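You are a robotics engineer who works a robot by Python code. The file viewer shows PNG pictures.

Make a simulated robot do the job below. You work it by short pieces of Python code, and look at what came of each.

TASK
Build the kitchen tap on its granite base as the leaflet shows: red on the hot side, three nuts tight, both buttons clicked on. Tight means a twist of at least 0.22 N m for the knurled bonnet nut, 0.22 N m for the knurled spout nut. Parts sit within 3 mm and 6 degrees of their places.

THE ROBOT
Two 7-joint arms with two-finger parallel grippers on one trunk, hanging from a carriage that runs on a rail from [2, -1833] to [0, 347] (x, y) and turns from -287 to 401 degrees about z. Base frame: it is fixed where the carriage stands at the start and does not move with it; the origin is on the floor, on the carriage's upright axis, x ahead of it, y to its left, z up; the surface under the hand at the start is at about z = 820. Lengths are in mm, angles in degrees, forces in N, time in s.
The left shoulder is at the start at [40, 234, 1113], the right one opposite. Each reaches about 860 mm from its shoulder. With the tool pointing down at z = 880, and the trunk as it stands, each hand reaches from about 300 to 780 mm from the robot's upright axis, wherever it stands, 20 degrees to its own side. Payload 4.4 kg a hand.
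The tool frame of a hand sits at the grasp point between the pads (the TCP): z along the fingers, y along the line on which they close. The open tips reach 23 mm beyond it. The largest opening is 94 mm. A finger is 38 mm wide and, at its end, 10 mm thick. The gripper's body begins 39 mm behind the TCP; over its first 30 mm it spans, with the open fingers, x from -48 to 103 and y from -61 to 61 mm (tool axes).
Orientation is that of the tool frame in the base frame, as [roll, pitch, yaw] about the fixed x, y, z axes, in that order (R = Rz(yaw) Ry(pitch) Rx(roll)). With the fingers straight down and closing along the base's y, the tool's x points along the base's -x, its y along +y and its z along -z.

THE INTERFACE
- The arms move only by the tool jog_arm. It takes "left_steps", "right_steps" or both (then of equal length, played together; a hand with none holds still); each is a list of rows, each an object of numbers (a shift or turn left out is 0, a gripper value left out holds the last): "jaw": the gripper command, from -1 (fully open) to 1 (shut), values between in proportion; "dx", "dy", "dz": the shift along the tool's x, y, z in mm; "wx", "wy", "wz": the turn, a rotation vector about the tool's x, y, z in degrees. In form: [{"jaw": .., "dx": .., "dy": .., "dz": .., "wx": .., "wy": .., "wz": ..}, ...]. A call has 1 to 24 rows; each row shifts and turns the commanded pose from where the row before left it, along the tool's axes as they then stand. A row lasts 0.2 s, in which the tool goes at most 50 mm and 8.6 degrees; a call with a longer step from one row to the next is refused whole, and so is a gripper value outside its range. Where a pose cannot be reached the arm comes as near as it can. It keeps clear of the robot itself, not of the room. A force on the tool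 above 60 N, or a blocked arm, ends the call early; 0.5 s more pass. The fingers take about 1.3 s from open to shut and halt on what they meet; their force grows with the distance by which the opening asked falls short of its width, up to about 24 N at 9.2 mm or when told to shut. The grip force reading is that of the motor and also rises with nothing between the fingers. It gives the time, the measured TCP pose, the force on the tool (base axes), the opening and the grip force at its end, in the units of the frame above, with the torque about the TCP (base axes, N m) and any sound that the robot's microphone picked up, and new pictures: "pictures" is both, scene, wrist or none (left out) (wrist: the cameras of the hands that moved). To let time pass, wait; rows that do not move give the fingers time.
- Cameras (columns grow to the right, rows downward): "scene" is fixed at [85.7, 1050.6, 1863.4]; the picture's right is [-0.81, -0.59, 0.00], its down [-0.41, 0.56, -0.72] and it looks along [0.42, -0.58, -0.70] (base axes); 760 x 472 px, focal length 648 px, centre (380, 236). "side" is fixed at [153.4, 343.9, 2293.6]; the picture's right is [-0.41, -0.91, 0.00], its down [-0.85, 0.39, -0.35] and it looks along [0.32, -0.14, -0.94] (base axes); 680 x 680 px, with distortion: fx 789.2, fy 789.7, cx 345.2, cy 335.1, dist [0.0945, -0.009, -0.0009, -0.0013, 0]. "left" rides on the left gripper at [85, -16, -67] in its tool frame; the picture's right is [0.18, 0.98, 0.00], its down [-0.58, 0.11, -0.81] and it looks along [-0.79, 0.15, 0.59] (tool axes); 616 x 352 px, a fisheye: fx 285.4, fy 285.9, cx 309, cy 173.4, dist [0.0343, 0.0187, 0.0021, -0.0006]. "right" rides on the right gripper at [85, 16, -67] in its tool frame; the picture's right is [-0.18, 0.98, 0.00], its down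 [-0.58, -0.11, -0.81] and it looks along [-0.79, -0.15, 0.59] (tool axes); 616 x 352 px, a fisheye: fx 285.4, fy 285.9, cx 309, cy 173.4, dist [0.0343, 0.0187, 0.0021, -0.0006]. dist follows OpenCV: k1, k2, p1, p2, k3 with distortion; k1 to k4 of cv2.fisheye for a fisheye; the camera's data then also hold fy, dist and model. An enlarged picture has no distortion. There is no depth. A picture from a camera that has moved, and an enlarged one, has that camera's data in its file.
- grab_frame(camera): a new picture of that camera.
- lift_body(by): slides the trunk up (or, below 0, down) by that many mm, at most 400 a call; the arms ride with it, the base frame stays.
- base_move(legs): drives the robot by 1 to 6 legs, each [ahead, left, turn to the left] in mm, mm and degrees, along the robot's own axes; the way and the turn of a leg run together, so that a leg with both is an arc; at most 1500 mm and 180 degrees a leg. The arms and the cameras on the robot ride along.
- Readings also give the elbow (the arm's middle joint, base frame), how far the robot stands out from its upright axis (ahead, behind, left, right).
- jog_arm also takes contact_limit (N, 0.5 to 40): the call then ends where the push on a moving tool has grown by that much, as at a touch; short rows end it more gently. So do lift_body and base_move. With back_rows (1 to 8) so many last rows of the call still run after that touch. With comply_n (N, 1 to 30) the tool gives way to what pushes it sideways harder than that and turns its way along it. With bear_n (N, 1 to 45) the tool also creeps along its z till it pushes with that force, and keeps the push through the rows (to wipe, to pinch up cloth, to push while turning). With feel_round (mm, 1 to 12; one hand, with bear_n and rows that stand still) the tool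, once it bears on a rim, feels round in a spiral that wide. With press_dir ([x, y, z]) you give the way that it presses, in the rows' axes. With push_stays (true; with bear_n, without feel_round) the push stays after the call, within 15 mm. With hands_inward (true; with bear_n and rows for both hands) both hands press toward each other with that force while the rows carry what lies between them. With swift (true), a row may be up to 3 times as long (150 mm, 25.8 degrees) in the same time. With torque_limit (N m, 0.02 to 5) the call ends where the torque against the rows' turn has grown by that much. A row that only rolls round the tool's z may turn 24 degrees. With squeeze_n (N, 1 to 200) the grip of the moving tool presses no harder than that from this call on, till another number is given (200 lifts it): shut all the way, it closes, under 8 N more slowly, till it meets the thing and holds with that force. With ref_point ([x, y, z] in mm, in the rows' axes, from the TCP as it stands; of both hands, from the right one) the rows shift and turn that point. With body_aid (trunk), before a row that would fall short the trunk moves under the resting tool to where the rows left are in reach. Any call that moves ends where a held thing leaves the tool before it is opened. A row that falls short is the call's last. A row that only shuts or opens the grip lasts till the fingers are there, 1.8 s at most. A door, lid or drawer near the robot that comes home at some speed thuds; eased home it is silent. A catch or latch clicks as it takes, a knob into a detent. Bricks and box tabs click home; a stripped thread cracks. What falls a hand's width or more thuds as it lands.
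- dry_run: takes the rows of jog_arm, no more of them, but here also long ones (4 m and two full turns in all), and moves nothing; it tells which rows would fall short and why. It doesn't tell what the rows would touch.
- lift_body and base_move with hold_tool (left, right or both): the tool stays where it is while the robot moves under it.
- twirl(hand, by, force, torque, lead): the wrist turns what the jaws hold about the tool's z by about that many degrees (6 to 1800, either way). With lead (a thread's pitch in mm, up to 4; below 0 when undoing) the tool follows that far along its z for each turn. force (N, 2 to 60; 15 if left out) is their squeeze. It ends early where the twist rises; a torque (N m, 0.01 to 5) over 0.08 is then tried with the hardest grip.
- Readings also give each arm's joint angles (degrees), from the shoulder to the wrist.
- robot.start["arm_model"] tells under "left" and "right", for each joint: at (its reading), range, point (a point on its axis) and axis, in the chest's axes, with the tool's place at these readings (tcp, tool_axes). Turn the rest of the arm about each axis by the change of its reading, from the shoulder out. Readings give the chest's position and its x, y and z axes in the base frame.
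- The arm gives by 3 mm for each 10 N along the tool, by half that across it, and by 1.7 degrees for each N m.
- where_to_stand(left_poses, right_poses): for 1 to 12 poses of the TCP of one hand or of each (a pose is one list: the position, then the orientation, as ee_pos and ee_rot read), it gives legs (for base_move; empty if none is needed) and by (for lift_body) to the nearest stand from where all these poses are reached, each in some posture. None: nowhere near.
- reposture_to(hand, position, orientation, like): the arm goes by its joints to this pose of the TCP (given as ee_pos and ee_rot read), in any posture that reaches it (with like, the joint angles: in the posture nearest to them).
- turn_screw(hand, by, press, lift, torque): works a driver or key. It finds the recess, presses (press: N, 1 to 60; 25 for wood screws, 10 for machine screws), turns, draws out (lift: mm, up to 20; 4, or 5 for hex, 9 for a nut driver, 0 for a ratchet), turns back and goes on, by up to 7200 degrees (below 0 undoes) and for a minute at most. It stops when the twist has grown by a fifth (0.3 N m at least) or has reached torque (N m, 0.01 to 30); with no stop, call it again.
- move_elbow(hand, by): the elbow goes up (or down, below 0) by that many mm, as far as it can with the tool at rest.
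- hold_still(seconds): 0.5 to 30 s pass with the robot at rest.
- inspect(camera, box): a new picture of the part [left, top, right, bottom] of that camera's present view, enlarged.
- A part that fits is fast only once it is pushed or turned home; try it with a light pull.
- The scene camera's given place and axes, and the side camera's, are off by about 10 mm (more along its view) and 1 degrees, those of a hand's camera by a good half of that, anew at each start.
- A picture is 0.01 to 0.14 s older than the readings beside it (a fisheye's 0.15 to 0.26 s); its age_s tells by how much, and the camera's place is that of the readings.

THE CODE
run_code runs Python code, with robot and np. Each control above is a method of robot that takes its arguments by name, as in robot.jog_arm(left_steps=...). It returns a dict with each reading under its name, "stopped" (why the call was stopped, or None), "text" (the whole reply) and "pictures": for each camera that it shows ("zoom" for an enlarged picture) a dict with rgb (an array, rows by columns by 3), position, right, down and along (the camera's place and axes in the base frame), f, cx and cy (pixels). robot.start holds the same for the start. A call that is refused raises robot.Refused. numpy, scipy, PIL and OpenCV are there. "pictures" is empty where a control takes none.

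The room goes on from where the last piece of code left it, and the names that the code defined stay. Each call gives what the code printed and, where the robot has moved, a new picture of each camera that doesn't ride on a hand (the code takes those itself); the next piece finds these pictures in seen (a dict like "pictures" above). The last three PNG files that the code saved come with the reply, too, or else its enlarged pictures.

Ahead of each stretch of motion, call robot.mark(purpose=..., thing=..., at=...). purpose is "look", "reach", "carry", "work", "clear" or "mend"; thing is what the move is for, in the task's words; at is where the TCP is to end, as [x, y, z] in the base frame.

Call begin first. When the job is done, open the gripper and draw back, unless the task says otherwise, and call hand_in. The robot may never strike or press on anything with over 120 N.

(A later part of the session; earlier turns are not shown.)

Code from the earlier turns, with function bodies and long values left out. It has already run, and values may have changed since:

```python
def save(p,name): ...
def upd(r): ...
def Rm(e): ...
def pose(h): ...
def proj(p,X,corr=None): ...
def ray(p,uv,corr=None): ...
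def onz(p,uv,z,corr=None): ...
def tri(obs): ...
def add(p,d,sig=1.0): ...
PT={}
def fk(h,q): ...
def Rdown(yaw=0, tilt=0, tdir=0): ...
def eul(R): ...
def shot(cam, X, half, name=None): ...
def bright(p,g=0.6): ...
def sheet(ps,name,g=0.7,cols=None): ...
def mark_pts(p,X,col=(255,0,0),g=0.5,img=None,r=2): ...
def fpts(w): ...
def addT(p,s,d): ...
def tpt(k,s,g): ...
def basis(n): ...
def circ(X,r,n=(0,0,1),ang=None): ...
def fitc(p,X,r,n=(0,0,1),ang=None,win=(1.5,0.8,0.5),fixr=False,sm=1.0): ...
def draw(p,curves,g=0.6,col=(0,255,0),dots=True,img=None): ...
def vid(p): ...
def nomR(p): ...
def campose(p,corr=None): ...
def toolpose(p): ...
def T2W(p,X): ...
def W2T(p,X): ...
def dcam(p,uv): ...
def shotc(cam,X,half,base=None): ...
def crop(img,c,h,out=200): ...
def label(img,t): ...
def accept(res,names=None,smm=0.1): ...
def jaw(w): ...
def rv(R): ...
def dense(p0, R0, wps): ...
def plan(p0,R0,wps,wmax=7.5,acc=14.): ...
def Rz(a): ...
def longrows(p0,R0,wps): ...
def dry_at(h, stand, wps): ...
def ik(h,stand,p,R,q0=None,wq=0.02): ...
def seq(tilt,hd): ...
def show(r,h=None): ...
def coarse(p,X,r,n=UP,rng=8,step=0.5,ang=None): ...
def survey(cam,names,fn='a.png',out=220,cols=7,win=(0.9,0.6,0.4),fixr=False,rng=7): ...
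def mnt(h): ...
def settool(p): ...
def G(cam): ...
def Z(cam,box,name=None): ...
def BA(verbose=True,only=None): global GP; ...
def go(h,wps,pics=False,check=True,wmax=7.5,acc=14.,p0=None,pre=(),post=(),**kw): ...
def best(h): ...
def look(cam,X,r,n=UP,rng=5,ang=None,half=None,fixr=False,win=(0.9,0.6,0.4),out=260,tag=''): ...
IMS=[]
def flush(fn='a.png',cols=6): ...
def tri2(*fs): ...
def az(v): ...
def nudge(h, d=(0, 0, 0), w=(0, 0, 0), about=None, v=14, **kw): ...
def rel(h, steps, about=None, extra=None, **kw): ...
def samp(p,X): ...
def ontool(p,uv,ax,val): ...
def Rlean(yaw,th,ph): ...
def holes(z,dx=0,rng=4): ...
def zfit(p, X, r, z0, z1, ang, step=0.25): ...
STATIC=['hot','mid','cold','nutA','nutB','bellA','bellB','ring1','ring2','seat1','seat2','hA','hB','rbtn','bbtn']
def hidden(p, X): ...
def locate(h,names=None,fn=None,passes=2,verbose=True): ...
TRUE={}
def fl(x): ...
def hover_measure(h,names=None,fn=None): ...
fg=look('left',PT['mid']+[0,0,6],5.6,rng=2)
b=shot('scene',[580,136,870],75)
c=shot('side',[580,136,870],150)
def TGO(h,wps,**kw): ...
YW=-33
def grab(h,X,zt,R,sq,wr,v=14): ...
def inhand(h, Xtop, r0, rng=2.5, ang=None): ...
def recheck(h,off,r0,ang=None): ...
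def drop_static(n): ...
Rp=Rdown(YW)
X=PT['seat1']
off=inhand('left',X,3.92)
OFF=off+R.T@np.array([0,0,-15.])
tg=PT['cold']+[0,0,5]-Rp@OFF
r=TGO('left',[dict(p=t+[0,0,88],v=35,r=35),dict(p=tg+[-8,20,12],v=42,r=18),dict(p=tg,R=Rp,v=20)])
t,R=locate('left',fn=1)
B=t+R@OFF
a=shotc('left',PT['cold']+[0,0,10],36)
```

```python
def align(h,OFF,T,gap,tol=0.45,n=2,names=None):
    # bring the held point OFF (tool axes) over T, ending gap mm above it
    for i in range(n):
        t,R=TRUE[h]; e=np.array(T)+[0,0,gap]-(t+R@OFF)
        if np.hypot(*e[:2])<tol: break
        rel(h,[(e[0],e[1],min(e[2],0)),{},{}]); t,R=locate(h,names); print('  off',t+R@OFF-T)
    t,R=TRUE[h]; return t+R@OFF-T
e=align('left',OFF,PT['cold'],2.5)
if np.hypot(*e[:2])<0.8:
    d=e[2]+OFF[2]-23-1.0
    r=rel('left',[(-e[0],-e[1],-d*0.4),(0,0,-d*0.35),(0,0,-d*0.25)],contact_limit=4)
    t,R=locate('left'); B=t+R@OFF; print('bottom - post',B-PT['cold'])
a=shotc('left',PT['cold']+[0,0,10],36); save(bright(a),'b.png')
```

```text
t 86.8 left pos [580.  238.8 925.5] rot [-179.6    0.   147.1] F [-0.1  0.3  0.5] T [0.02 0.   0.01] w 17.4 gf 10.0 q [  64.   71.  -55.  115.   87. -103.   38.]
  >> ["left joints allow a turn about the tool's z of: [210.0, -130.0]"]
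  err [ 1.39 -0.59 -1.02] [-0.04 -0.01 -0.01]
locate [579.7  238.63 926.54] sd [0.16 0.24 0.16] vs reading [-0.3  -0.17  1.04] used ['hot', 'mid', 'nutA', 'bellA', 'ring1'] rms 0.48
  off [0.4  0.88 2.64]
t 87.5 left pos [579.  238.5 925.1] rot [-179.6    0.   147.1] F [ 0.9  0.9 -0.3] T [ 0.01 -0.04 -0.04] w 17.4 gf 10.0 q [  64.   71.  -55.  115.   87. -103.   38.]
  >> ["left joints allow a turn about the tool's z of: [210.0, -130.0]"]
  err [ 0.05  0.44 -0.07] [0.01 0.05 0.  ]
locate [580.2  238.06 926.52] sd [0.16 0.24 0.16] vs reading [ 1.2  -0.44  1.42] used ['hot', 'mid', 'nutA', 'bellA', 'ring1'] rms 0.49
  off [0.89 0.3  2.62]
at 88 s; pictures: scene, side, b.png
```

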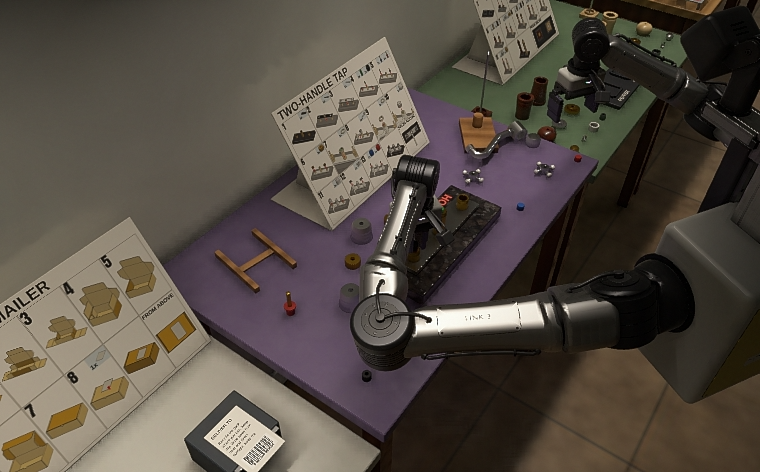

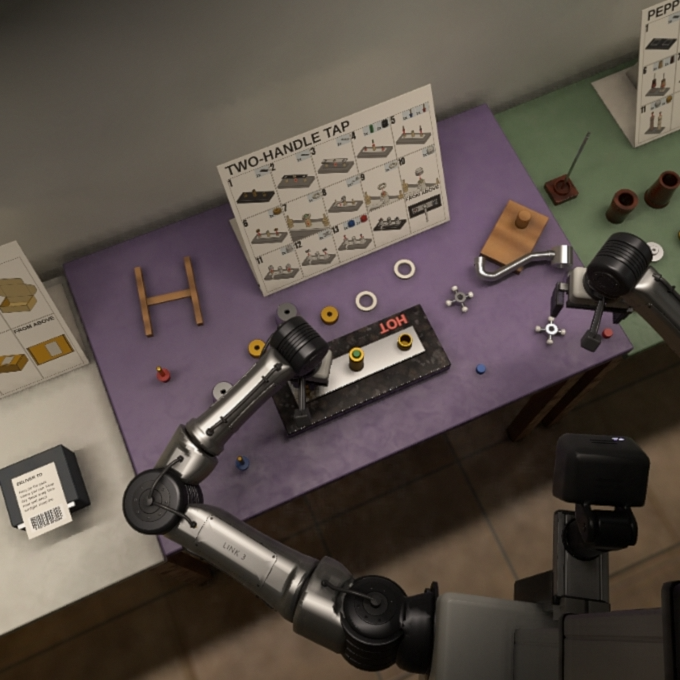

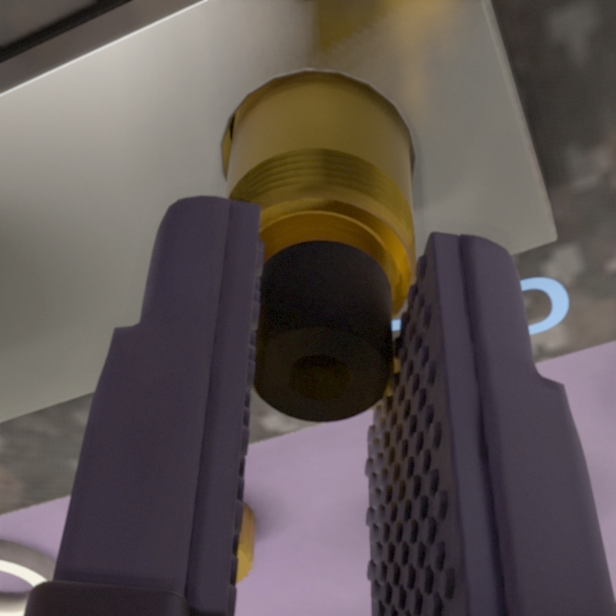

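```python
def insert(h,OFF,T,depth,cl=4,names=None,frac=0.8):
    t,R=TRUE[h]; e=t+R@OFF-T; d=e[2]+depth; n=max(2,int(np.ceil(d/6)))
    r=rel(h,[(-e[0]*frac,-e[1]*frac,-min(e[2],d/n))]+[(0,0,-(d-min(e[2],d/n))/n)]*n,contact_limit=cl)
    t,R=locate(h,names); e=t+R@OFF-T; print('  held point - target',e); return e,r
e,r=insert('left',OFF,PT['cold'],OFF[2]-23-1.0)
if e[2]<-5.5:
    robot.mark(purpose='clear',thing='rubber seal',at=fl(TRUE['left'][0]+[0,0,30]))
    r=show(robot.jog_arm(left_steps=[{'jaw':jaw(36)}],squeeze_n=200),'left')
    a=shotc('left',PT['cold']+[0,0,10],36); save(bright(a),'b.png')
```

```text
t 88.5 left pos [579.5 238.7 915.6] rot [-179.6    0.   147.1] F [-0.4  0.9 -0.1] T [ 0.   -0.04 -0.01] w 17.4 gf 9.7 q [  63.   71.  -55.  115.   86. -101.   38.]
  >> ["left joints allow a turn about the tool's z of: [210.0, -130.0]"]
  err [-0.37  0.28  0.34] [-0.    0.    0.03]
locate [579.56 238.2  918.3 ] sd [0.21 0.18 0.22] vs reading [ 0.06 -0.5   2.7 ] used ['cold', 'nutA', 'bellA', 'ring1'] rms 0.44
  held point - target [ 0.24  0.42 -5.6 ]
t 89.3 left pos [579.6 238.6 915.4] rot [-179.6    0.   147.1] F [0.5 0.4 0.8] T [0.   0.01 0.02] w 35.4 gf 0.1 q [  63.   71.  -55.  115.   86. -101.   38.]
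  >> ["left joints allow a turn about the tool's z of: [210.0, -130.0]"]
at 89 s; pictures: scene, side, b.png
```

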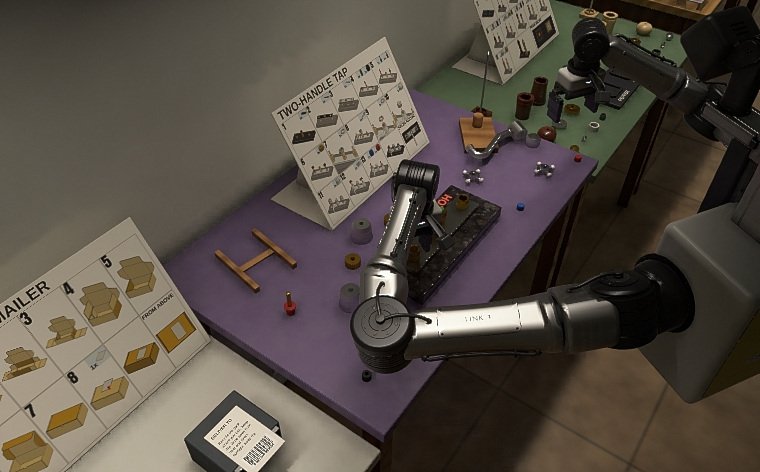

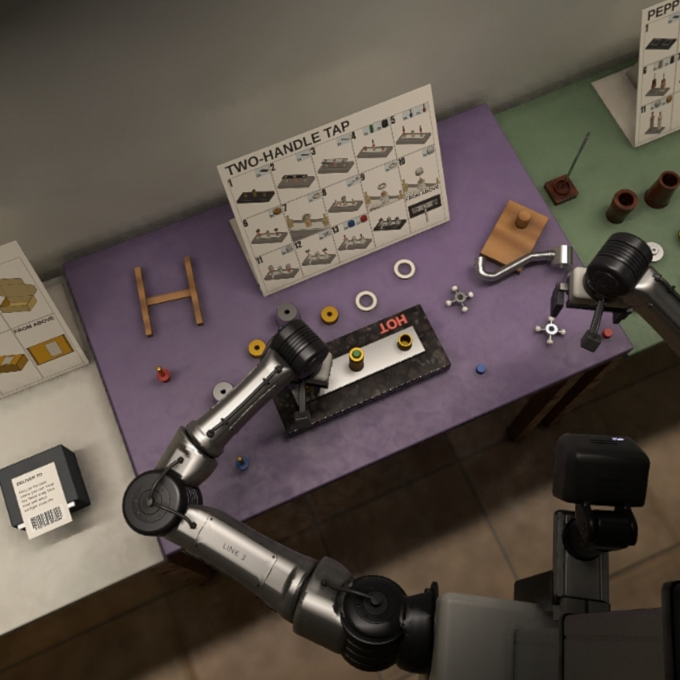

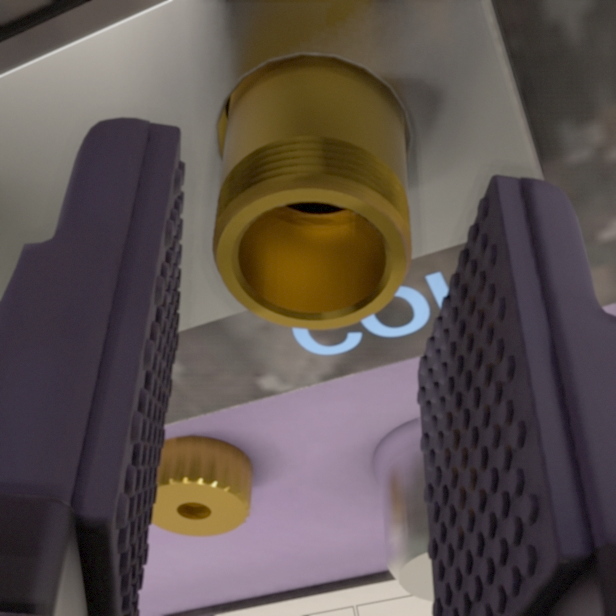

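```python
X=PT['seat2']
robot.mark(purpose='reach',thing='rubber seal',at=fl([X[0],X[1],853]))
t,R=TRUE['left']
r=TGO('left',[dict(p=t+[0,0,22],v=25,r=15),dict(p=[X[0]+5,X[1]-15,930],v=45,r=35),dict(p=[X[0],X[1],876],R=Rp,v=28)])
locate('left'); f=look('side',PT['cold']-[0,0,21],3.92,rng=2,tag='seat in cold')
drop_static('seat2')
grab('left',X,853,Rp,12,(15,20))
off=inhand('left',X,3.92); t,R=TRUE['left']; OFF=off+R.T@np.array([0,0,-15.])
tg=PT['hot']+[0,0,5]-Rp@OFF
robot.mark(purpose='carry',thing='rubber seal',at=fl(tg-[0,0,12]))
r=TGO('left',[dict(p=t+[0,0,95],v=35,r=35),dict(p=[545,170,985],v=46,r=60),dict(p=tg+[-6,10,42],v=42,r=22),dict(p=tg,R=Rp,v=20)])
t,R=locate('left',fn=1); recheck('left',off,3.92); B=t+R@OFF; print('bottom - post',B-PT['hot']); flush()
a=shotc('left',PT['hot']+[0,0,10],36); b=shot('side',PT['cold'],30); sheet([draw(a,[circ(B+[0,0,.7],9.2),circ(B+[0,0,15],3.92),circ(PT['hot'],10.7)]),bright(b)],'b.png',1)
```

```text
t 92.3 left pos [500.  512.1 875.2] rot [179.7  -0.1 147. ] F [ 0.3 -0.2  0. ] T [-0.01 -0.02 -0.02] w 35.4 gf 0.0 q [ 58. 116. -76. 120.  94. -70.   2.]
  >> ["left joints allow a turn about the tool's z of: [170.0, -170.0]"]
  rows 14 err [ 1.24  0.01 -0.8 ] [ 0.31 -0.08 -0.  ] cam err [ 2.19 -0.36 -1.55] [ 0.26 -0.07 -0.07]
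locate [500.32 511.09 874.73] sd [0.37 0.23 0.49] vs reading [ 0.32 -1.01 -0.47] used ['seat2'] rms 0.32
t 94.7 left pos [498.6 511.9 852.5] rot [179.7  -0.1 147. ] F [-0.1  0.1 -0.2] T [-0.01 -0.04 -0.04] w 17.7 gf 10.9 q [ 58. 116. -80. 120.  92. -67.   3.]
  >> ["left joints allow a turn about the tool's z of: [170.0, -170.0]"]
  rows 5 err [-0.16 -0.19 -0.5 ] [ 0.31 -0.08 -0.  ] cam err [-1.2   0.13  0.37] [ 0.15 -0.11 -0.13]
locate [498.08 512.06 852.94] sd [0.65 0.65 0.65] vs reading [-0.52  0.16  0.44] used [] rms None
held at [ 0.19 -0.38 16.09] r 3.92 e 0.01 moved [-1.01 -0.18  0.  ]
t 98.8 left pos [580.5  36.2 929.4] rot [-180.    -0.2  147. ] F [-0.2 -0.8 -0.1] T [-0.04  0.02  0.  ] w 17.7 gf 10.5 q [ 84.  43. -78.  99.  87. -99.  53.]
  >> ["left joints allow a turn about the tool's z of: [220.0, -120.0]"]
  rows 20 err [0.25 2.02 0.67] [ 0.11  0.17 -0.  ] cam err [-0.28  0.82  1.53] [-0.1   0.14  0.07]
locate [579.95  35.22 930.64] sd [0.16 0.19 0.14] vs reading [-0.55 -0.98  1.24] used ['mid', 'nutB', 'bellB', 'ring1', 'ring2', 'hA', 'bbtn'] rms 0.47
in hand now [-0.03 -0.01  0.  ] r 3.98 e 0.01
bottom - post [-0.39  1.05  6.91]
at 99 s; pictures: scene, side, a.png, b.png
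```

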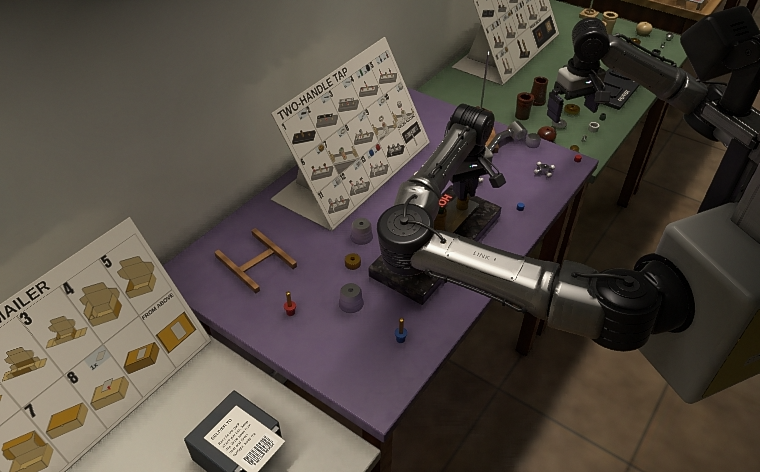

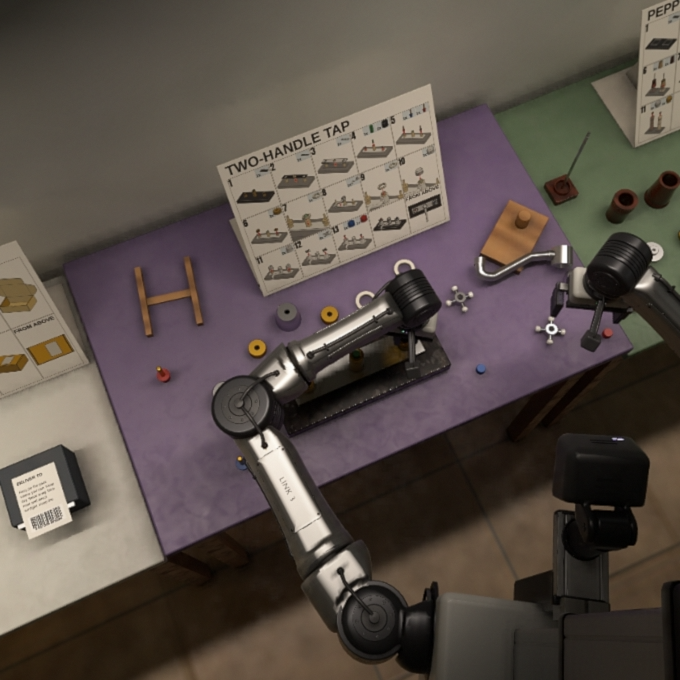

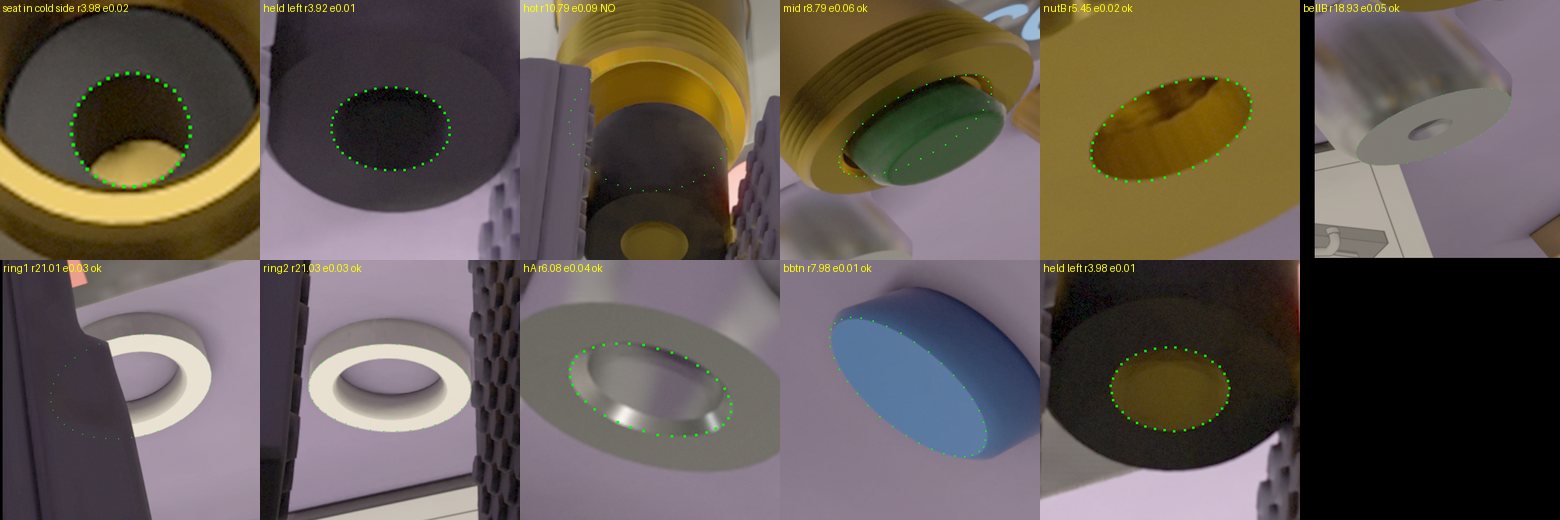

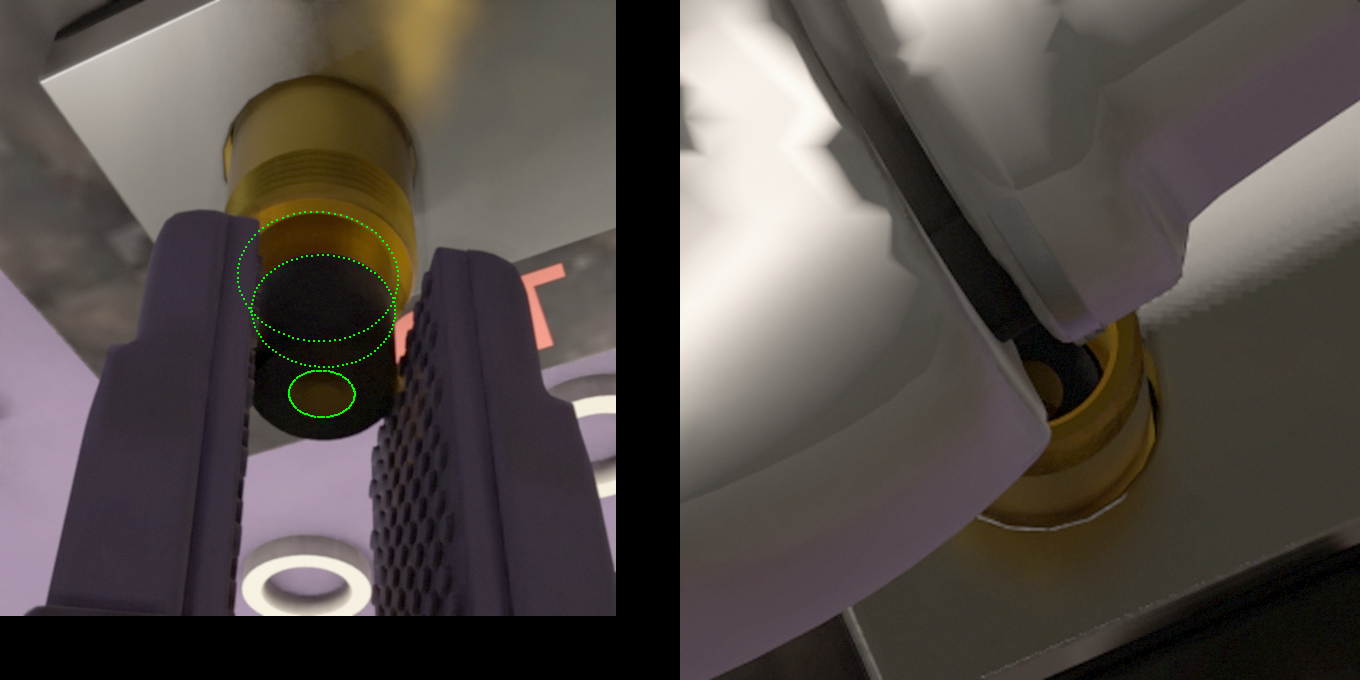

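```python
def insert(h,OFF,T,depth,cl=4,names=None,frac=0.8):
    t,R=TRUE[h]; e=t+R@OFF-T; d=e[2]+depth; n=max(2,int(np.ceil(d/6))); d0=max(0,min(e[2]-1,d/n))
    r=rel(h,[(-e[0]*frac,-e[1]*frac,-d0)]+[(0,0,-(d-d0)/n)]*n+[{}],contact_limit=cl)
    t,R=locate(h,names); e=t+R@OFF-T; print('  held point - target',e); return e,r
e,r=insert('left',OFF,PT['hot'],OFF[2]-23-1.0)
assert e[2]<-5.3
robot.mark(purpose='clear',thing='rubber seal',at=fl(TRUE['left'][0]+[0,0,50]))
r=show(robot.jog_arm(left_steps=[{'jaw':jaw(36)}],squeeze_n=200),'left')
a=shotc('left',PT['hot']+[0,0,5],30)
X=PT['blue']; t,R=TRUE['left']
robot.mark(purpose='reach',thing='blue cartridge',at=fl([X[0],X[1],875]))
r=TGO('left',[dict(p=t+[-8,4,50],v=28,r=25),dict(p=[530,170,975],v=46,r=60),dict(p=[X[0],X[1]-6,945],v=46,r=25),dict(p=[X[0],X[1],918],R=Rp,v=25)])
locate('left'); b=shot('side',PT['hot'],25); c=shotc('left',X-[0,0,30],40); sheet([a,b,c],'a.png',0.6)
```

```text
t 100.0 left pos [580.6  35.7 921.8] rot [-180.    -0.2  147. ] F [-0.4  0.6  0.6] T [-0.04 -0.02  0.  ] w 17.7 gf 10.2 q [ 84.  43. -78.  98.  87. -98.  53.]
STOPPED stopped in row 3 (left hand): the force on the tool changed by as much as was asked; the commanded pose now lies on the row's line, as far along as the tool got
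  >> ["left joints allow a turn about the tool's z of: [220.0, -120.0]", "stopped in row 3 (left hand): the force on the tool changed by as much as was asked; the commanded pose now lies on the row's line, as far along as the tool got"]
  err [-0.22  0.26  6.3 ] [ 0.07  0.05 -0.01]
locate [580.36  34.17 923.57] sd [0.16 0.19 0.13] vs reading [-0.24 -1.53  1.77] used ['mid', 'nutB', 'bellB', 'ring1', 'ring2', 'hA', 'bbtn'] rms 0.45
  held point - target [ 0.02  0.01 -0.16]
Traceback (most recent call last):
  File "code69", line 7, in <module>
    assert e[2]<-5.3
           ^^^^^^^^^
AssertionError
at 100 s; pictures: scene, side, 666_zoom.png, 667_zoom.png, 668_zoom.png
```

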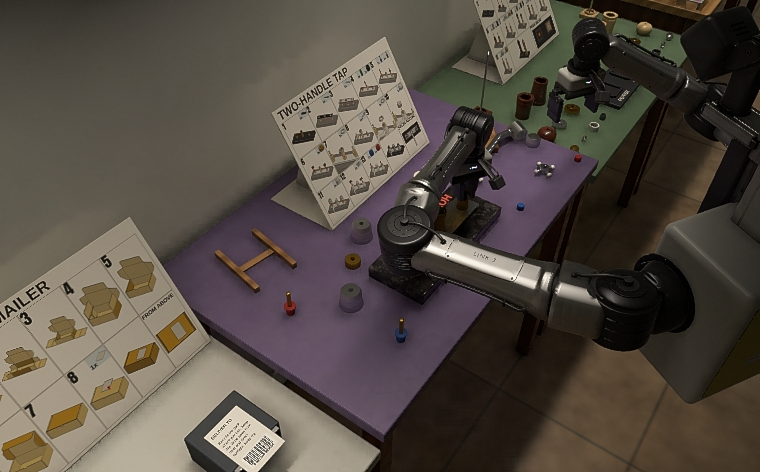

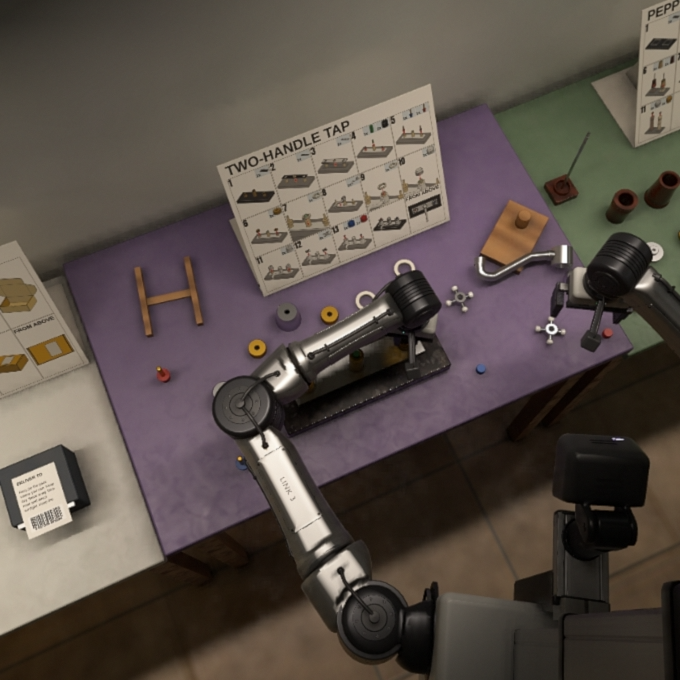

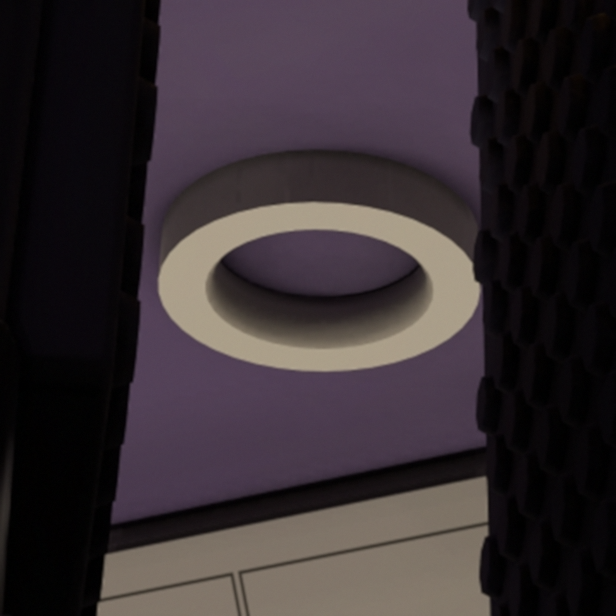

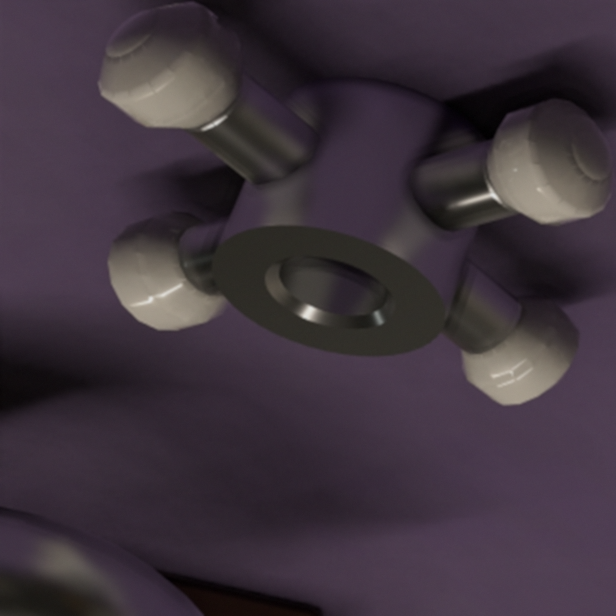

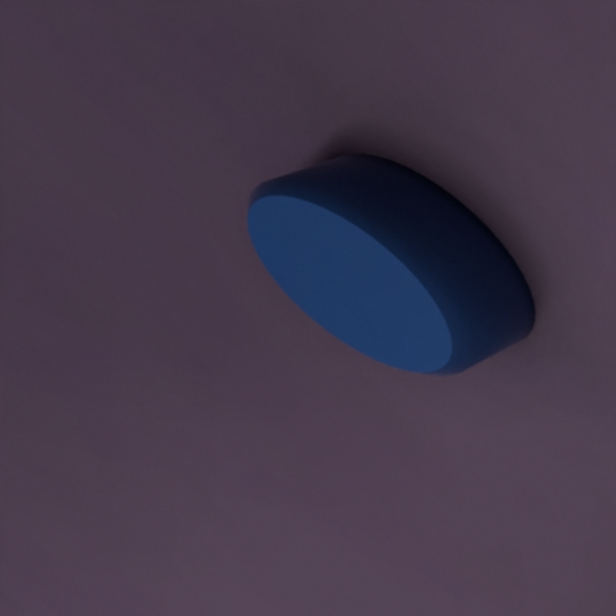

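```python
t,R=TRUE['left']; B=t+R@OFF
a=shotc('left',PT['hot']+[0,0,3],20); b=shotc('scene',PT['hot']+[0,0,3],22)
cs=[circ(B+[0,0,.7],9.2),circ(B+[0,0,15],3.92),circ(PT['hot'],10.7)]
sheet([draw(a,cs,g=.45),draw(b,cs,g=.45)],'a.png',1); sheet([a,b],'b.png',.45)
o=recheck('left',off,3.92); IMS.clear()
```

```text
in hand now [-0.03 -0.01 -0.  ] r 3.98 e 0.01
at 100 s; pictures: a.png, b.png
```

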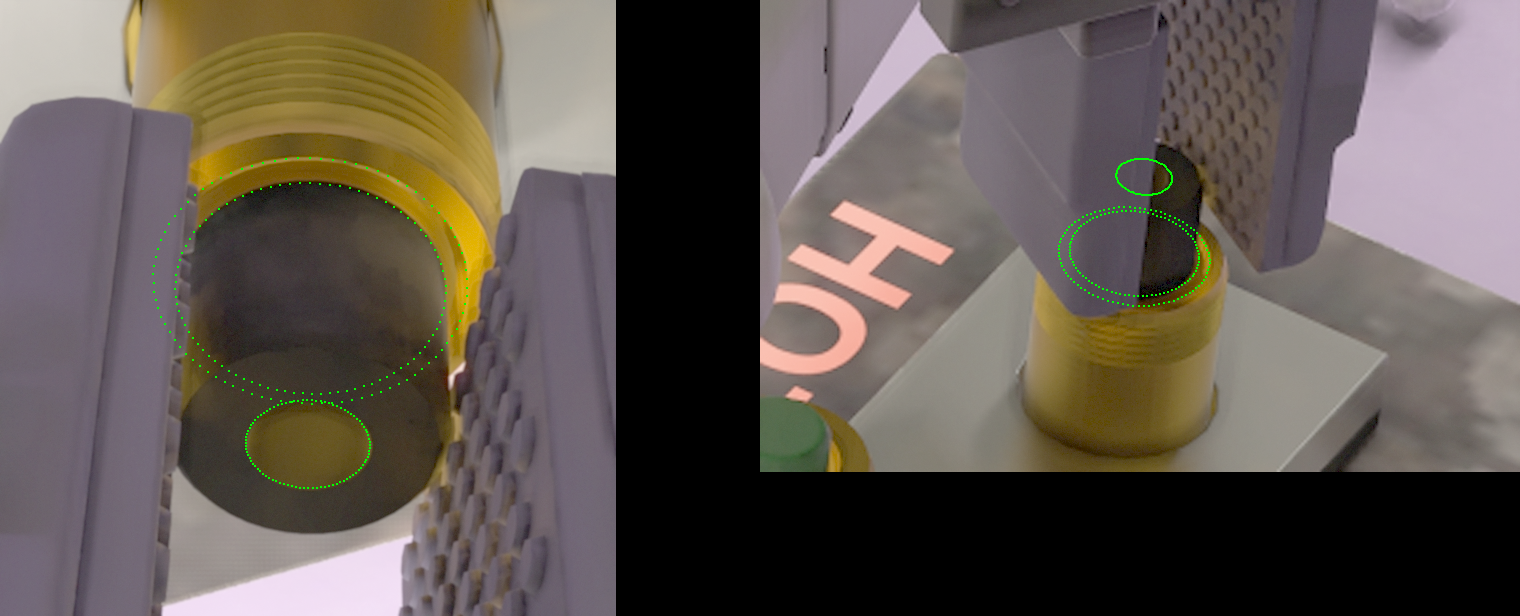

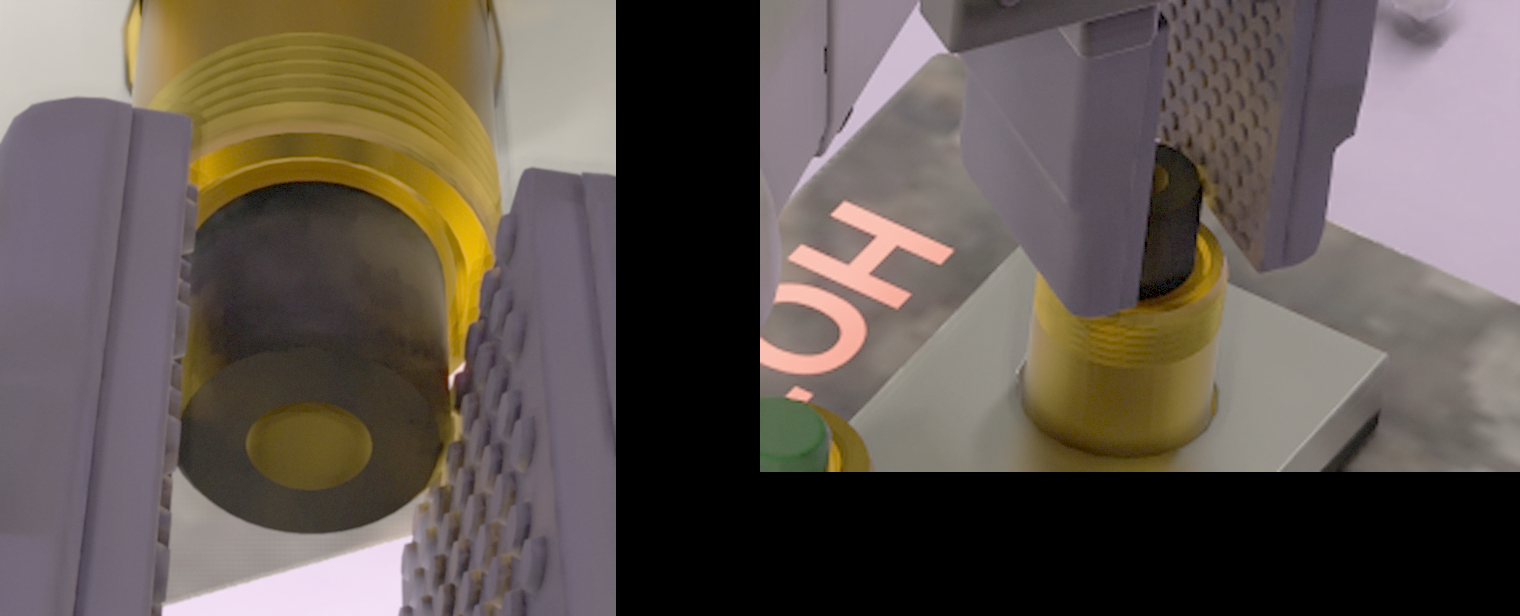

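```python
OFF=OFF+np.array([-1.0,0.2,0.9])
r=rel('left',[(-1.0,0.45,0.3),(0,0,-3),(0,0,-3.5),{}],contact_limit=5)
t,R=locate('left'); e=t+R@OFF-PT['hot']; print(e)
a=shotc('left',PT['hot']+[0,0,3],20); b=shotc('scene',PT['hot']+[0,0,3],22); sheet([a,b],'b.png',.45)
```

```text
t 101.0 left pos [580.4  35.  915.3] rot [-180.    -0.2  147. ] F [ 0.  -0.2  0.4] T [ 0.01  0.02 -0.03] w 17.7 gf 10.6 q [ 83.  43. -78.  98.  86. -98.  52.]
  >> ["left joints allow a turn about the tool's z of: [220.0, -120.0]"]
  err [ 1.7  -0.49  0.55] [-0.04 -0.05 -0.03]
locate [580.27  34.53 918.91] sd [0.14 0.14 0.13] vs reading [-0.13 -0.47  3.61] used ['hot', 'mid', 'nutB', 'bellB', 'ring1', 'ring2', 'hA', 'bbtn'] rms 0.4
[ 0.89 -0.02 -5.72]
at 101 s; pictures: scene, side, b.png
```

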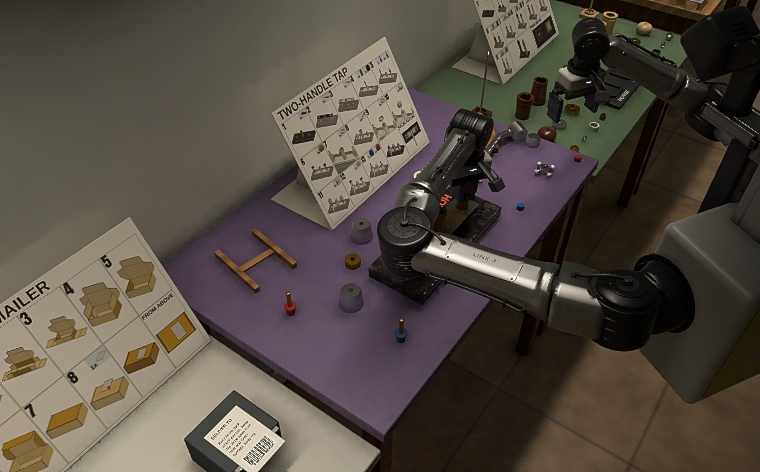

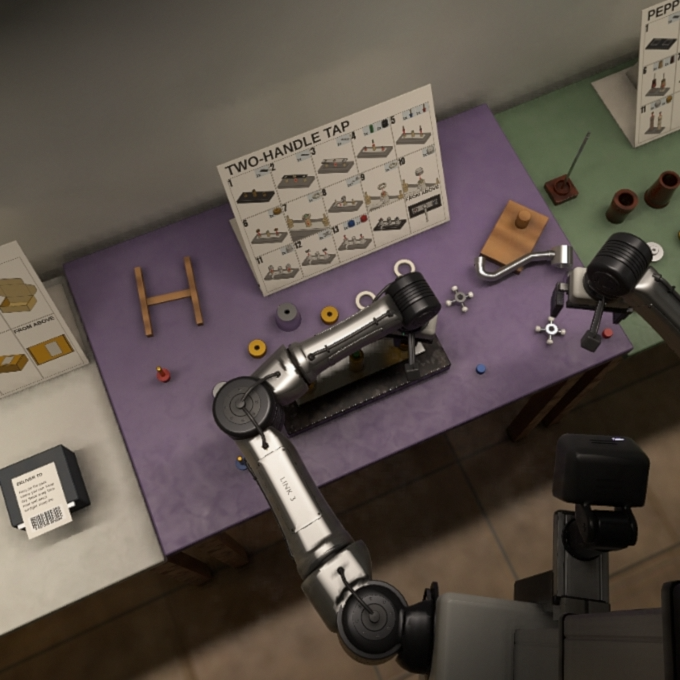

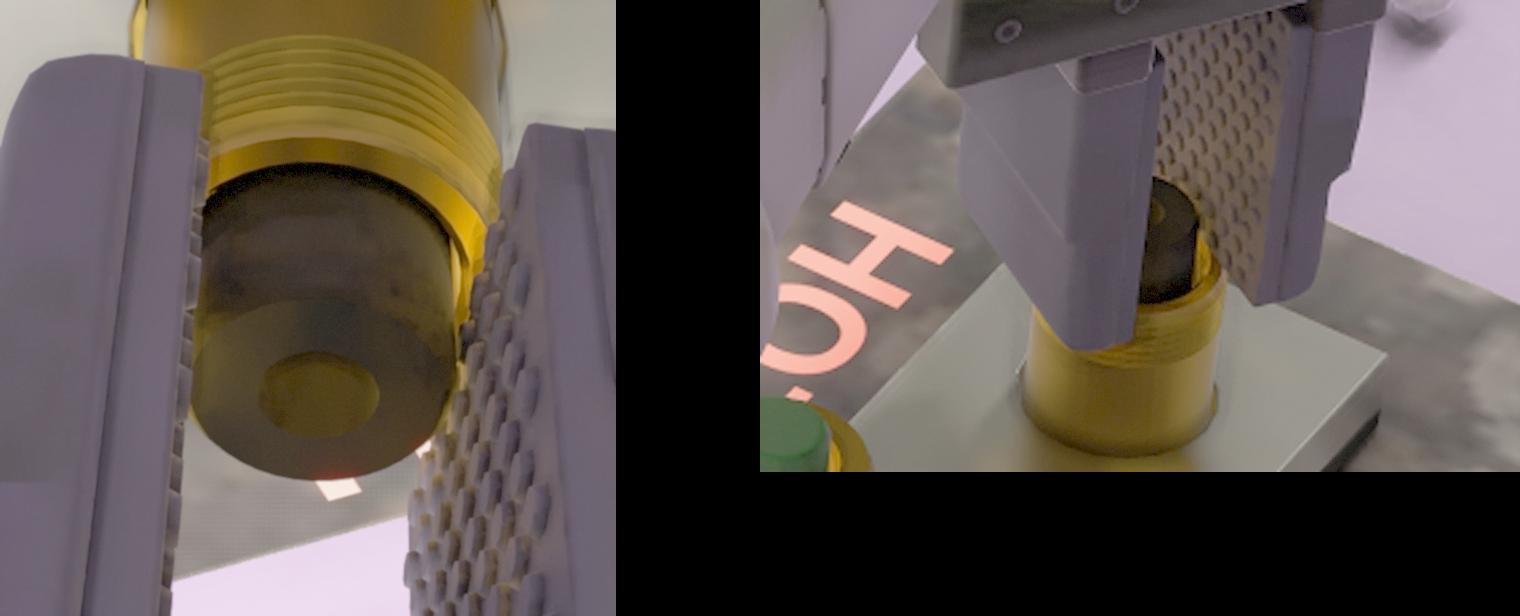

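```python
robot.mark(purpose='clear',thing='rubber seal',at=fl(TRUE['left'][0]+[0,0,50]))
r=show(robot.jog_arm(left_steps=[{'jaw':jaw(36)}],squeeze_n=200),'left')
a=shotc('left',PT['hot']+[0,0,5],30); t,R=locate('left')
def TGO(h,wps,**kw):
    kw.setdefault('post',[{},{},{}]); return go(h,wps,p0=TRUE.pop(h,None) or best(h),**kw)
X=PT['blue']
robot.mark(purpose='reach',thing='blue cartridge',at=fl([X[0],X[1],875]))
r=TGO('left',[dict(p=t+[-8,4,50],v=28,r=25),dict(p=[530,170,975],v=46,r=60),dict(p=[X[0],X[1]-6,945],v=46,r=25),dict(p=[X[0],X[1],918],R=Rp,v=25)])
locate('left'); b=shot('side',PT['hot'],25); c=shotc('left',X-[0,0,30],40); sheet([a,b,c],'a.png',0.6)
```

```text
t 102.0 left pos [580.4  35.  915.2] rot [-180.    -0.2  147. ] F [ 0.9  0.  -0.4] T [0.   0.01 0.  ] w 35.5 gf 0.1 q [ 83.  43. -78.  98.  86. -98.  52.]
  >> ["left joints allow a turn about the tool's z of: [220.0, -120.0]"]
locate [580.35  34.21 916.95] sd [0.13 0.15 0.13] vs reading [-0.05 -0.79  1.75] used ['hot', 'mid', 'nutB', 'bellB', 'ring2', 'hA', 'bbtn'] rms 0.4
t 105.5 left pos [495.5 401.  917.1] rot [-180.    -0.2  147. ] F [-0.4 -0.6  0.2] T [ 0.    0.01 -0.02] w 35.5 gf 0.0 q [ 80. 104. -80. 130.  92. -89.  23.]
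  >> ["left joints allow a turn about the tool's z of: [190.0, -150.0]"]
  rows 17 err [-2.52  0.09 -0.9 ] [ 0.11  0.17 -0.  ] cam err [-0.84  1.05 -0.96] [0.01 0.11 0.02]
locate [496.39 401.48 917.35] sd [0.56 0.41 0.42] vs reading [0.89 0.48 0.25] used ['nutA'] rms 0.55
at 106 s; pictures: scene, side
```

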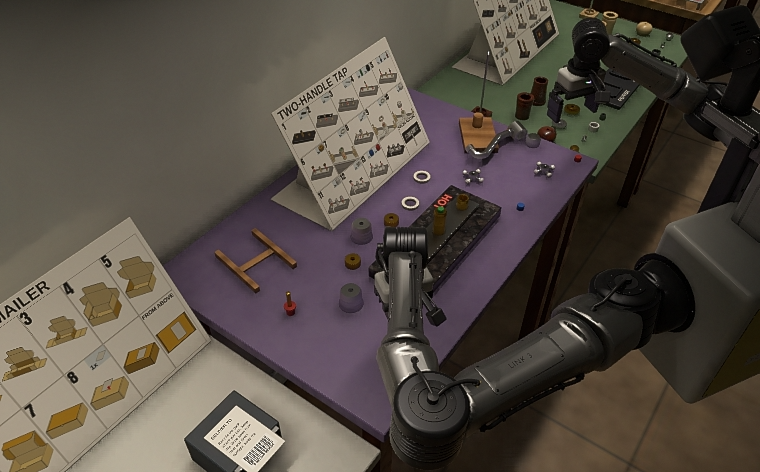

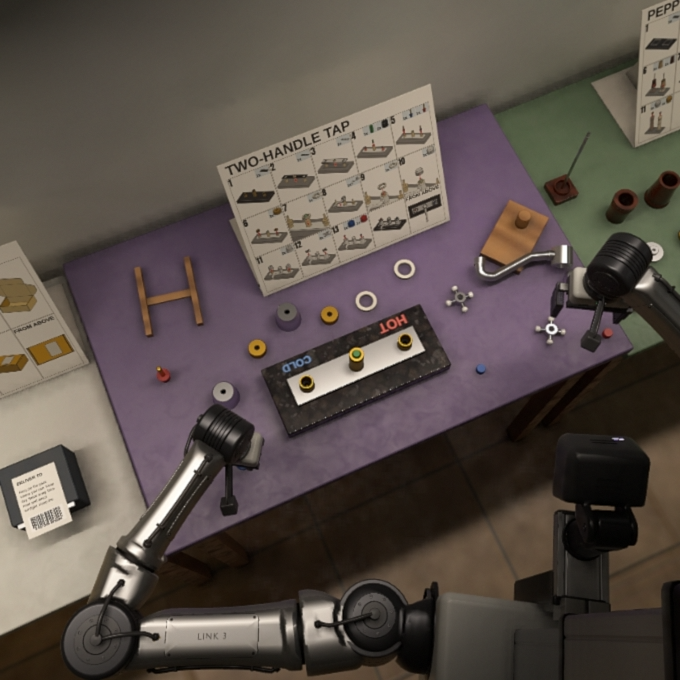

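```python
for k in('hot','cold'):
    f=look('side',PT[k]-[0,0,21],3.92,rng=2,tag=k); print(k,f['X']-PT[k],f['r'])
Xr=PT['red']
f1=look('side',Xr,3.2,rng=1.5,win=(.6,.4,.3)); f2=look('scene',Xr,3.2,rng=1.5,win=(.6,.4,.3)); Xt,e=tri2(f1,f2); print('red top',Xt,e,f1['r'],f2['r'])
f1=look('side',[Xt[0],Xt[1],843],12.5,rng=2.5); f2=look('scene',[Xt[0],Xt[1],843],12.5,rng=2.5); Xf,e=tri2(f1,f2); print('red flange',Xf,e,f1['r'],f2['r'])
flush('b.png')
a=shotc('scene',Xt-[0,0,30],38); c=shotc('left',PT['blue']-[0,0,30],36)
cs=[circ(Xt,3.2),circ(Xt-[0,0,1.3],4.5),circ(Xf,12.5),circ(Xf-[0,0,3],12.5),circ([Xt[0],Xt[1],823],9.2)]
sheet([draw(a,cs),bright(c)],'c.png',1)
```

```text
hot [  0.59  -0.84 -21.  ] 4.0036205345460365
cold [  0.29   0.43 -21.  ] 3.978895226679954
red top [717.61 477.64 884.61] [0.41 0.41] 3.285154368922909 3.2090839374969264
red flange [717.78 477.67 844.42] [0.02 0.02] 12.43866602274318 12.488312140426064
at 106 s; pictures: b.png, c.png
```

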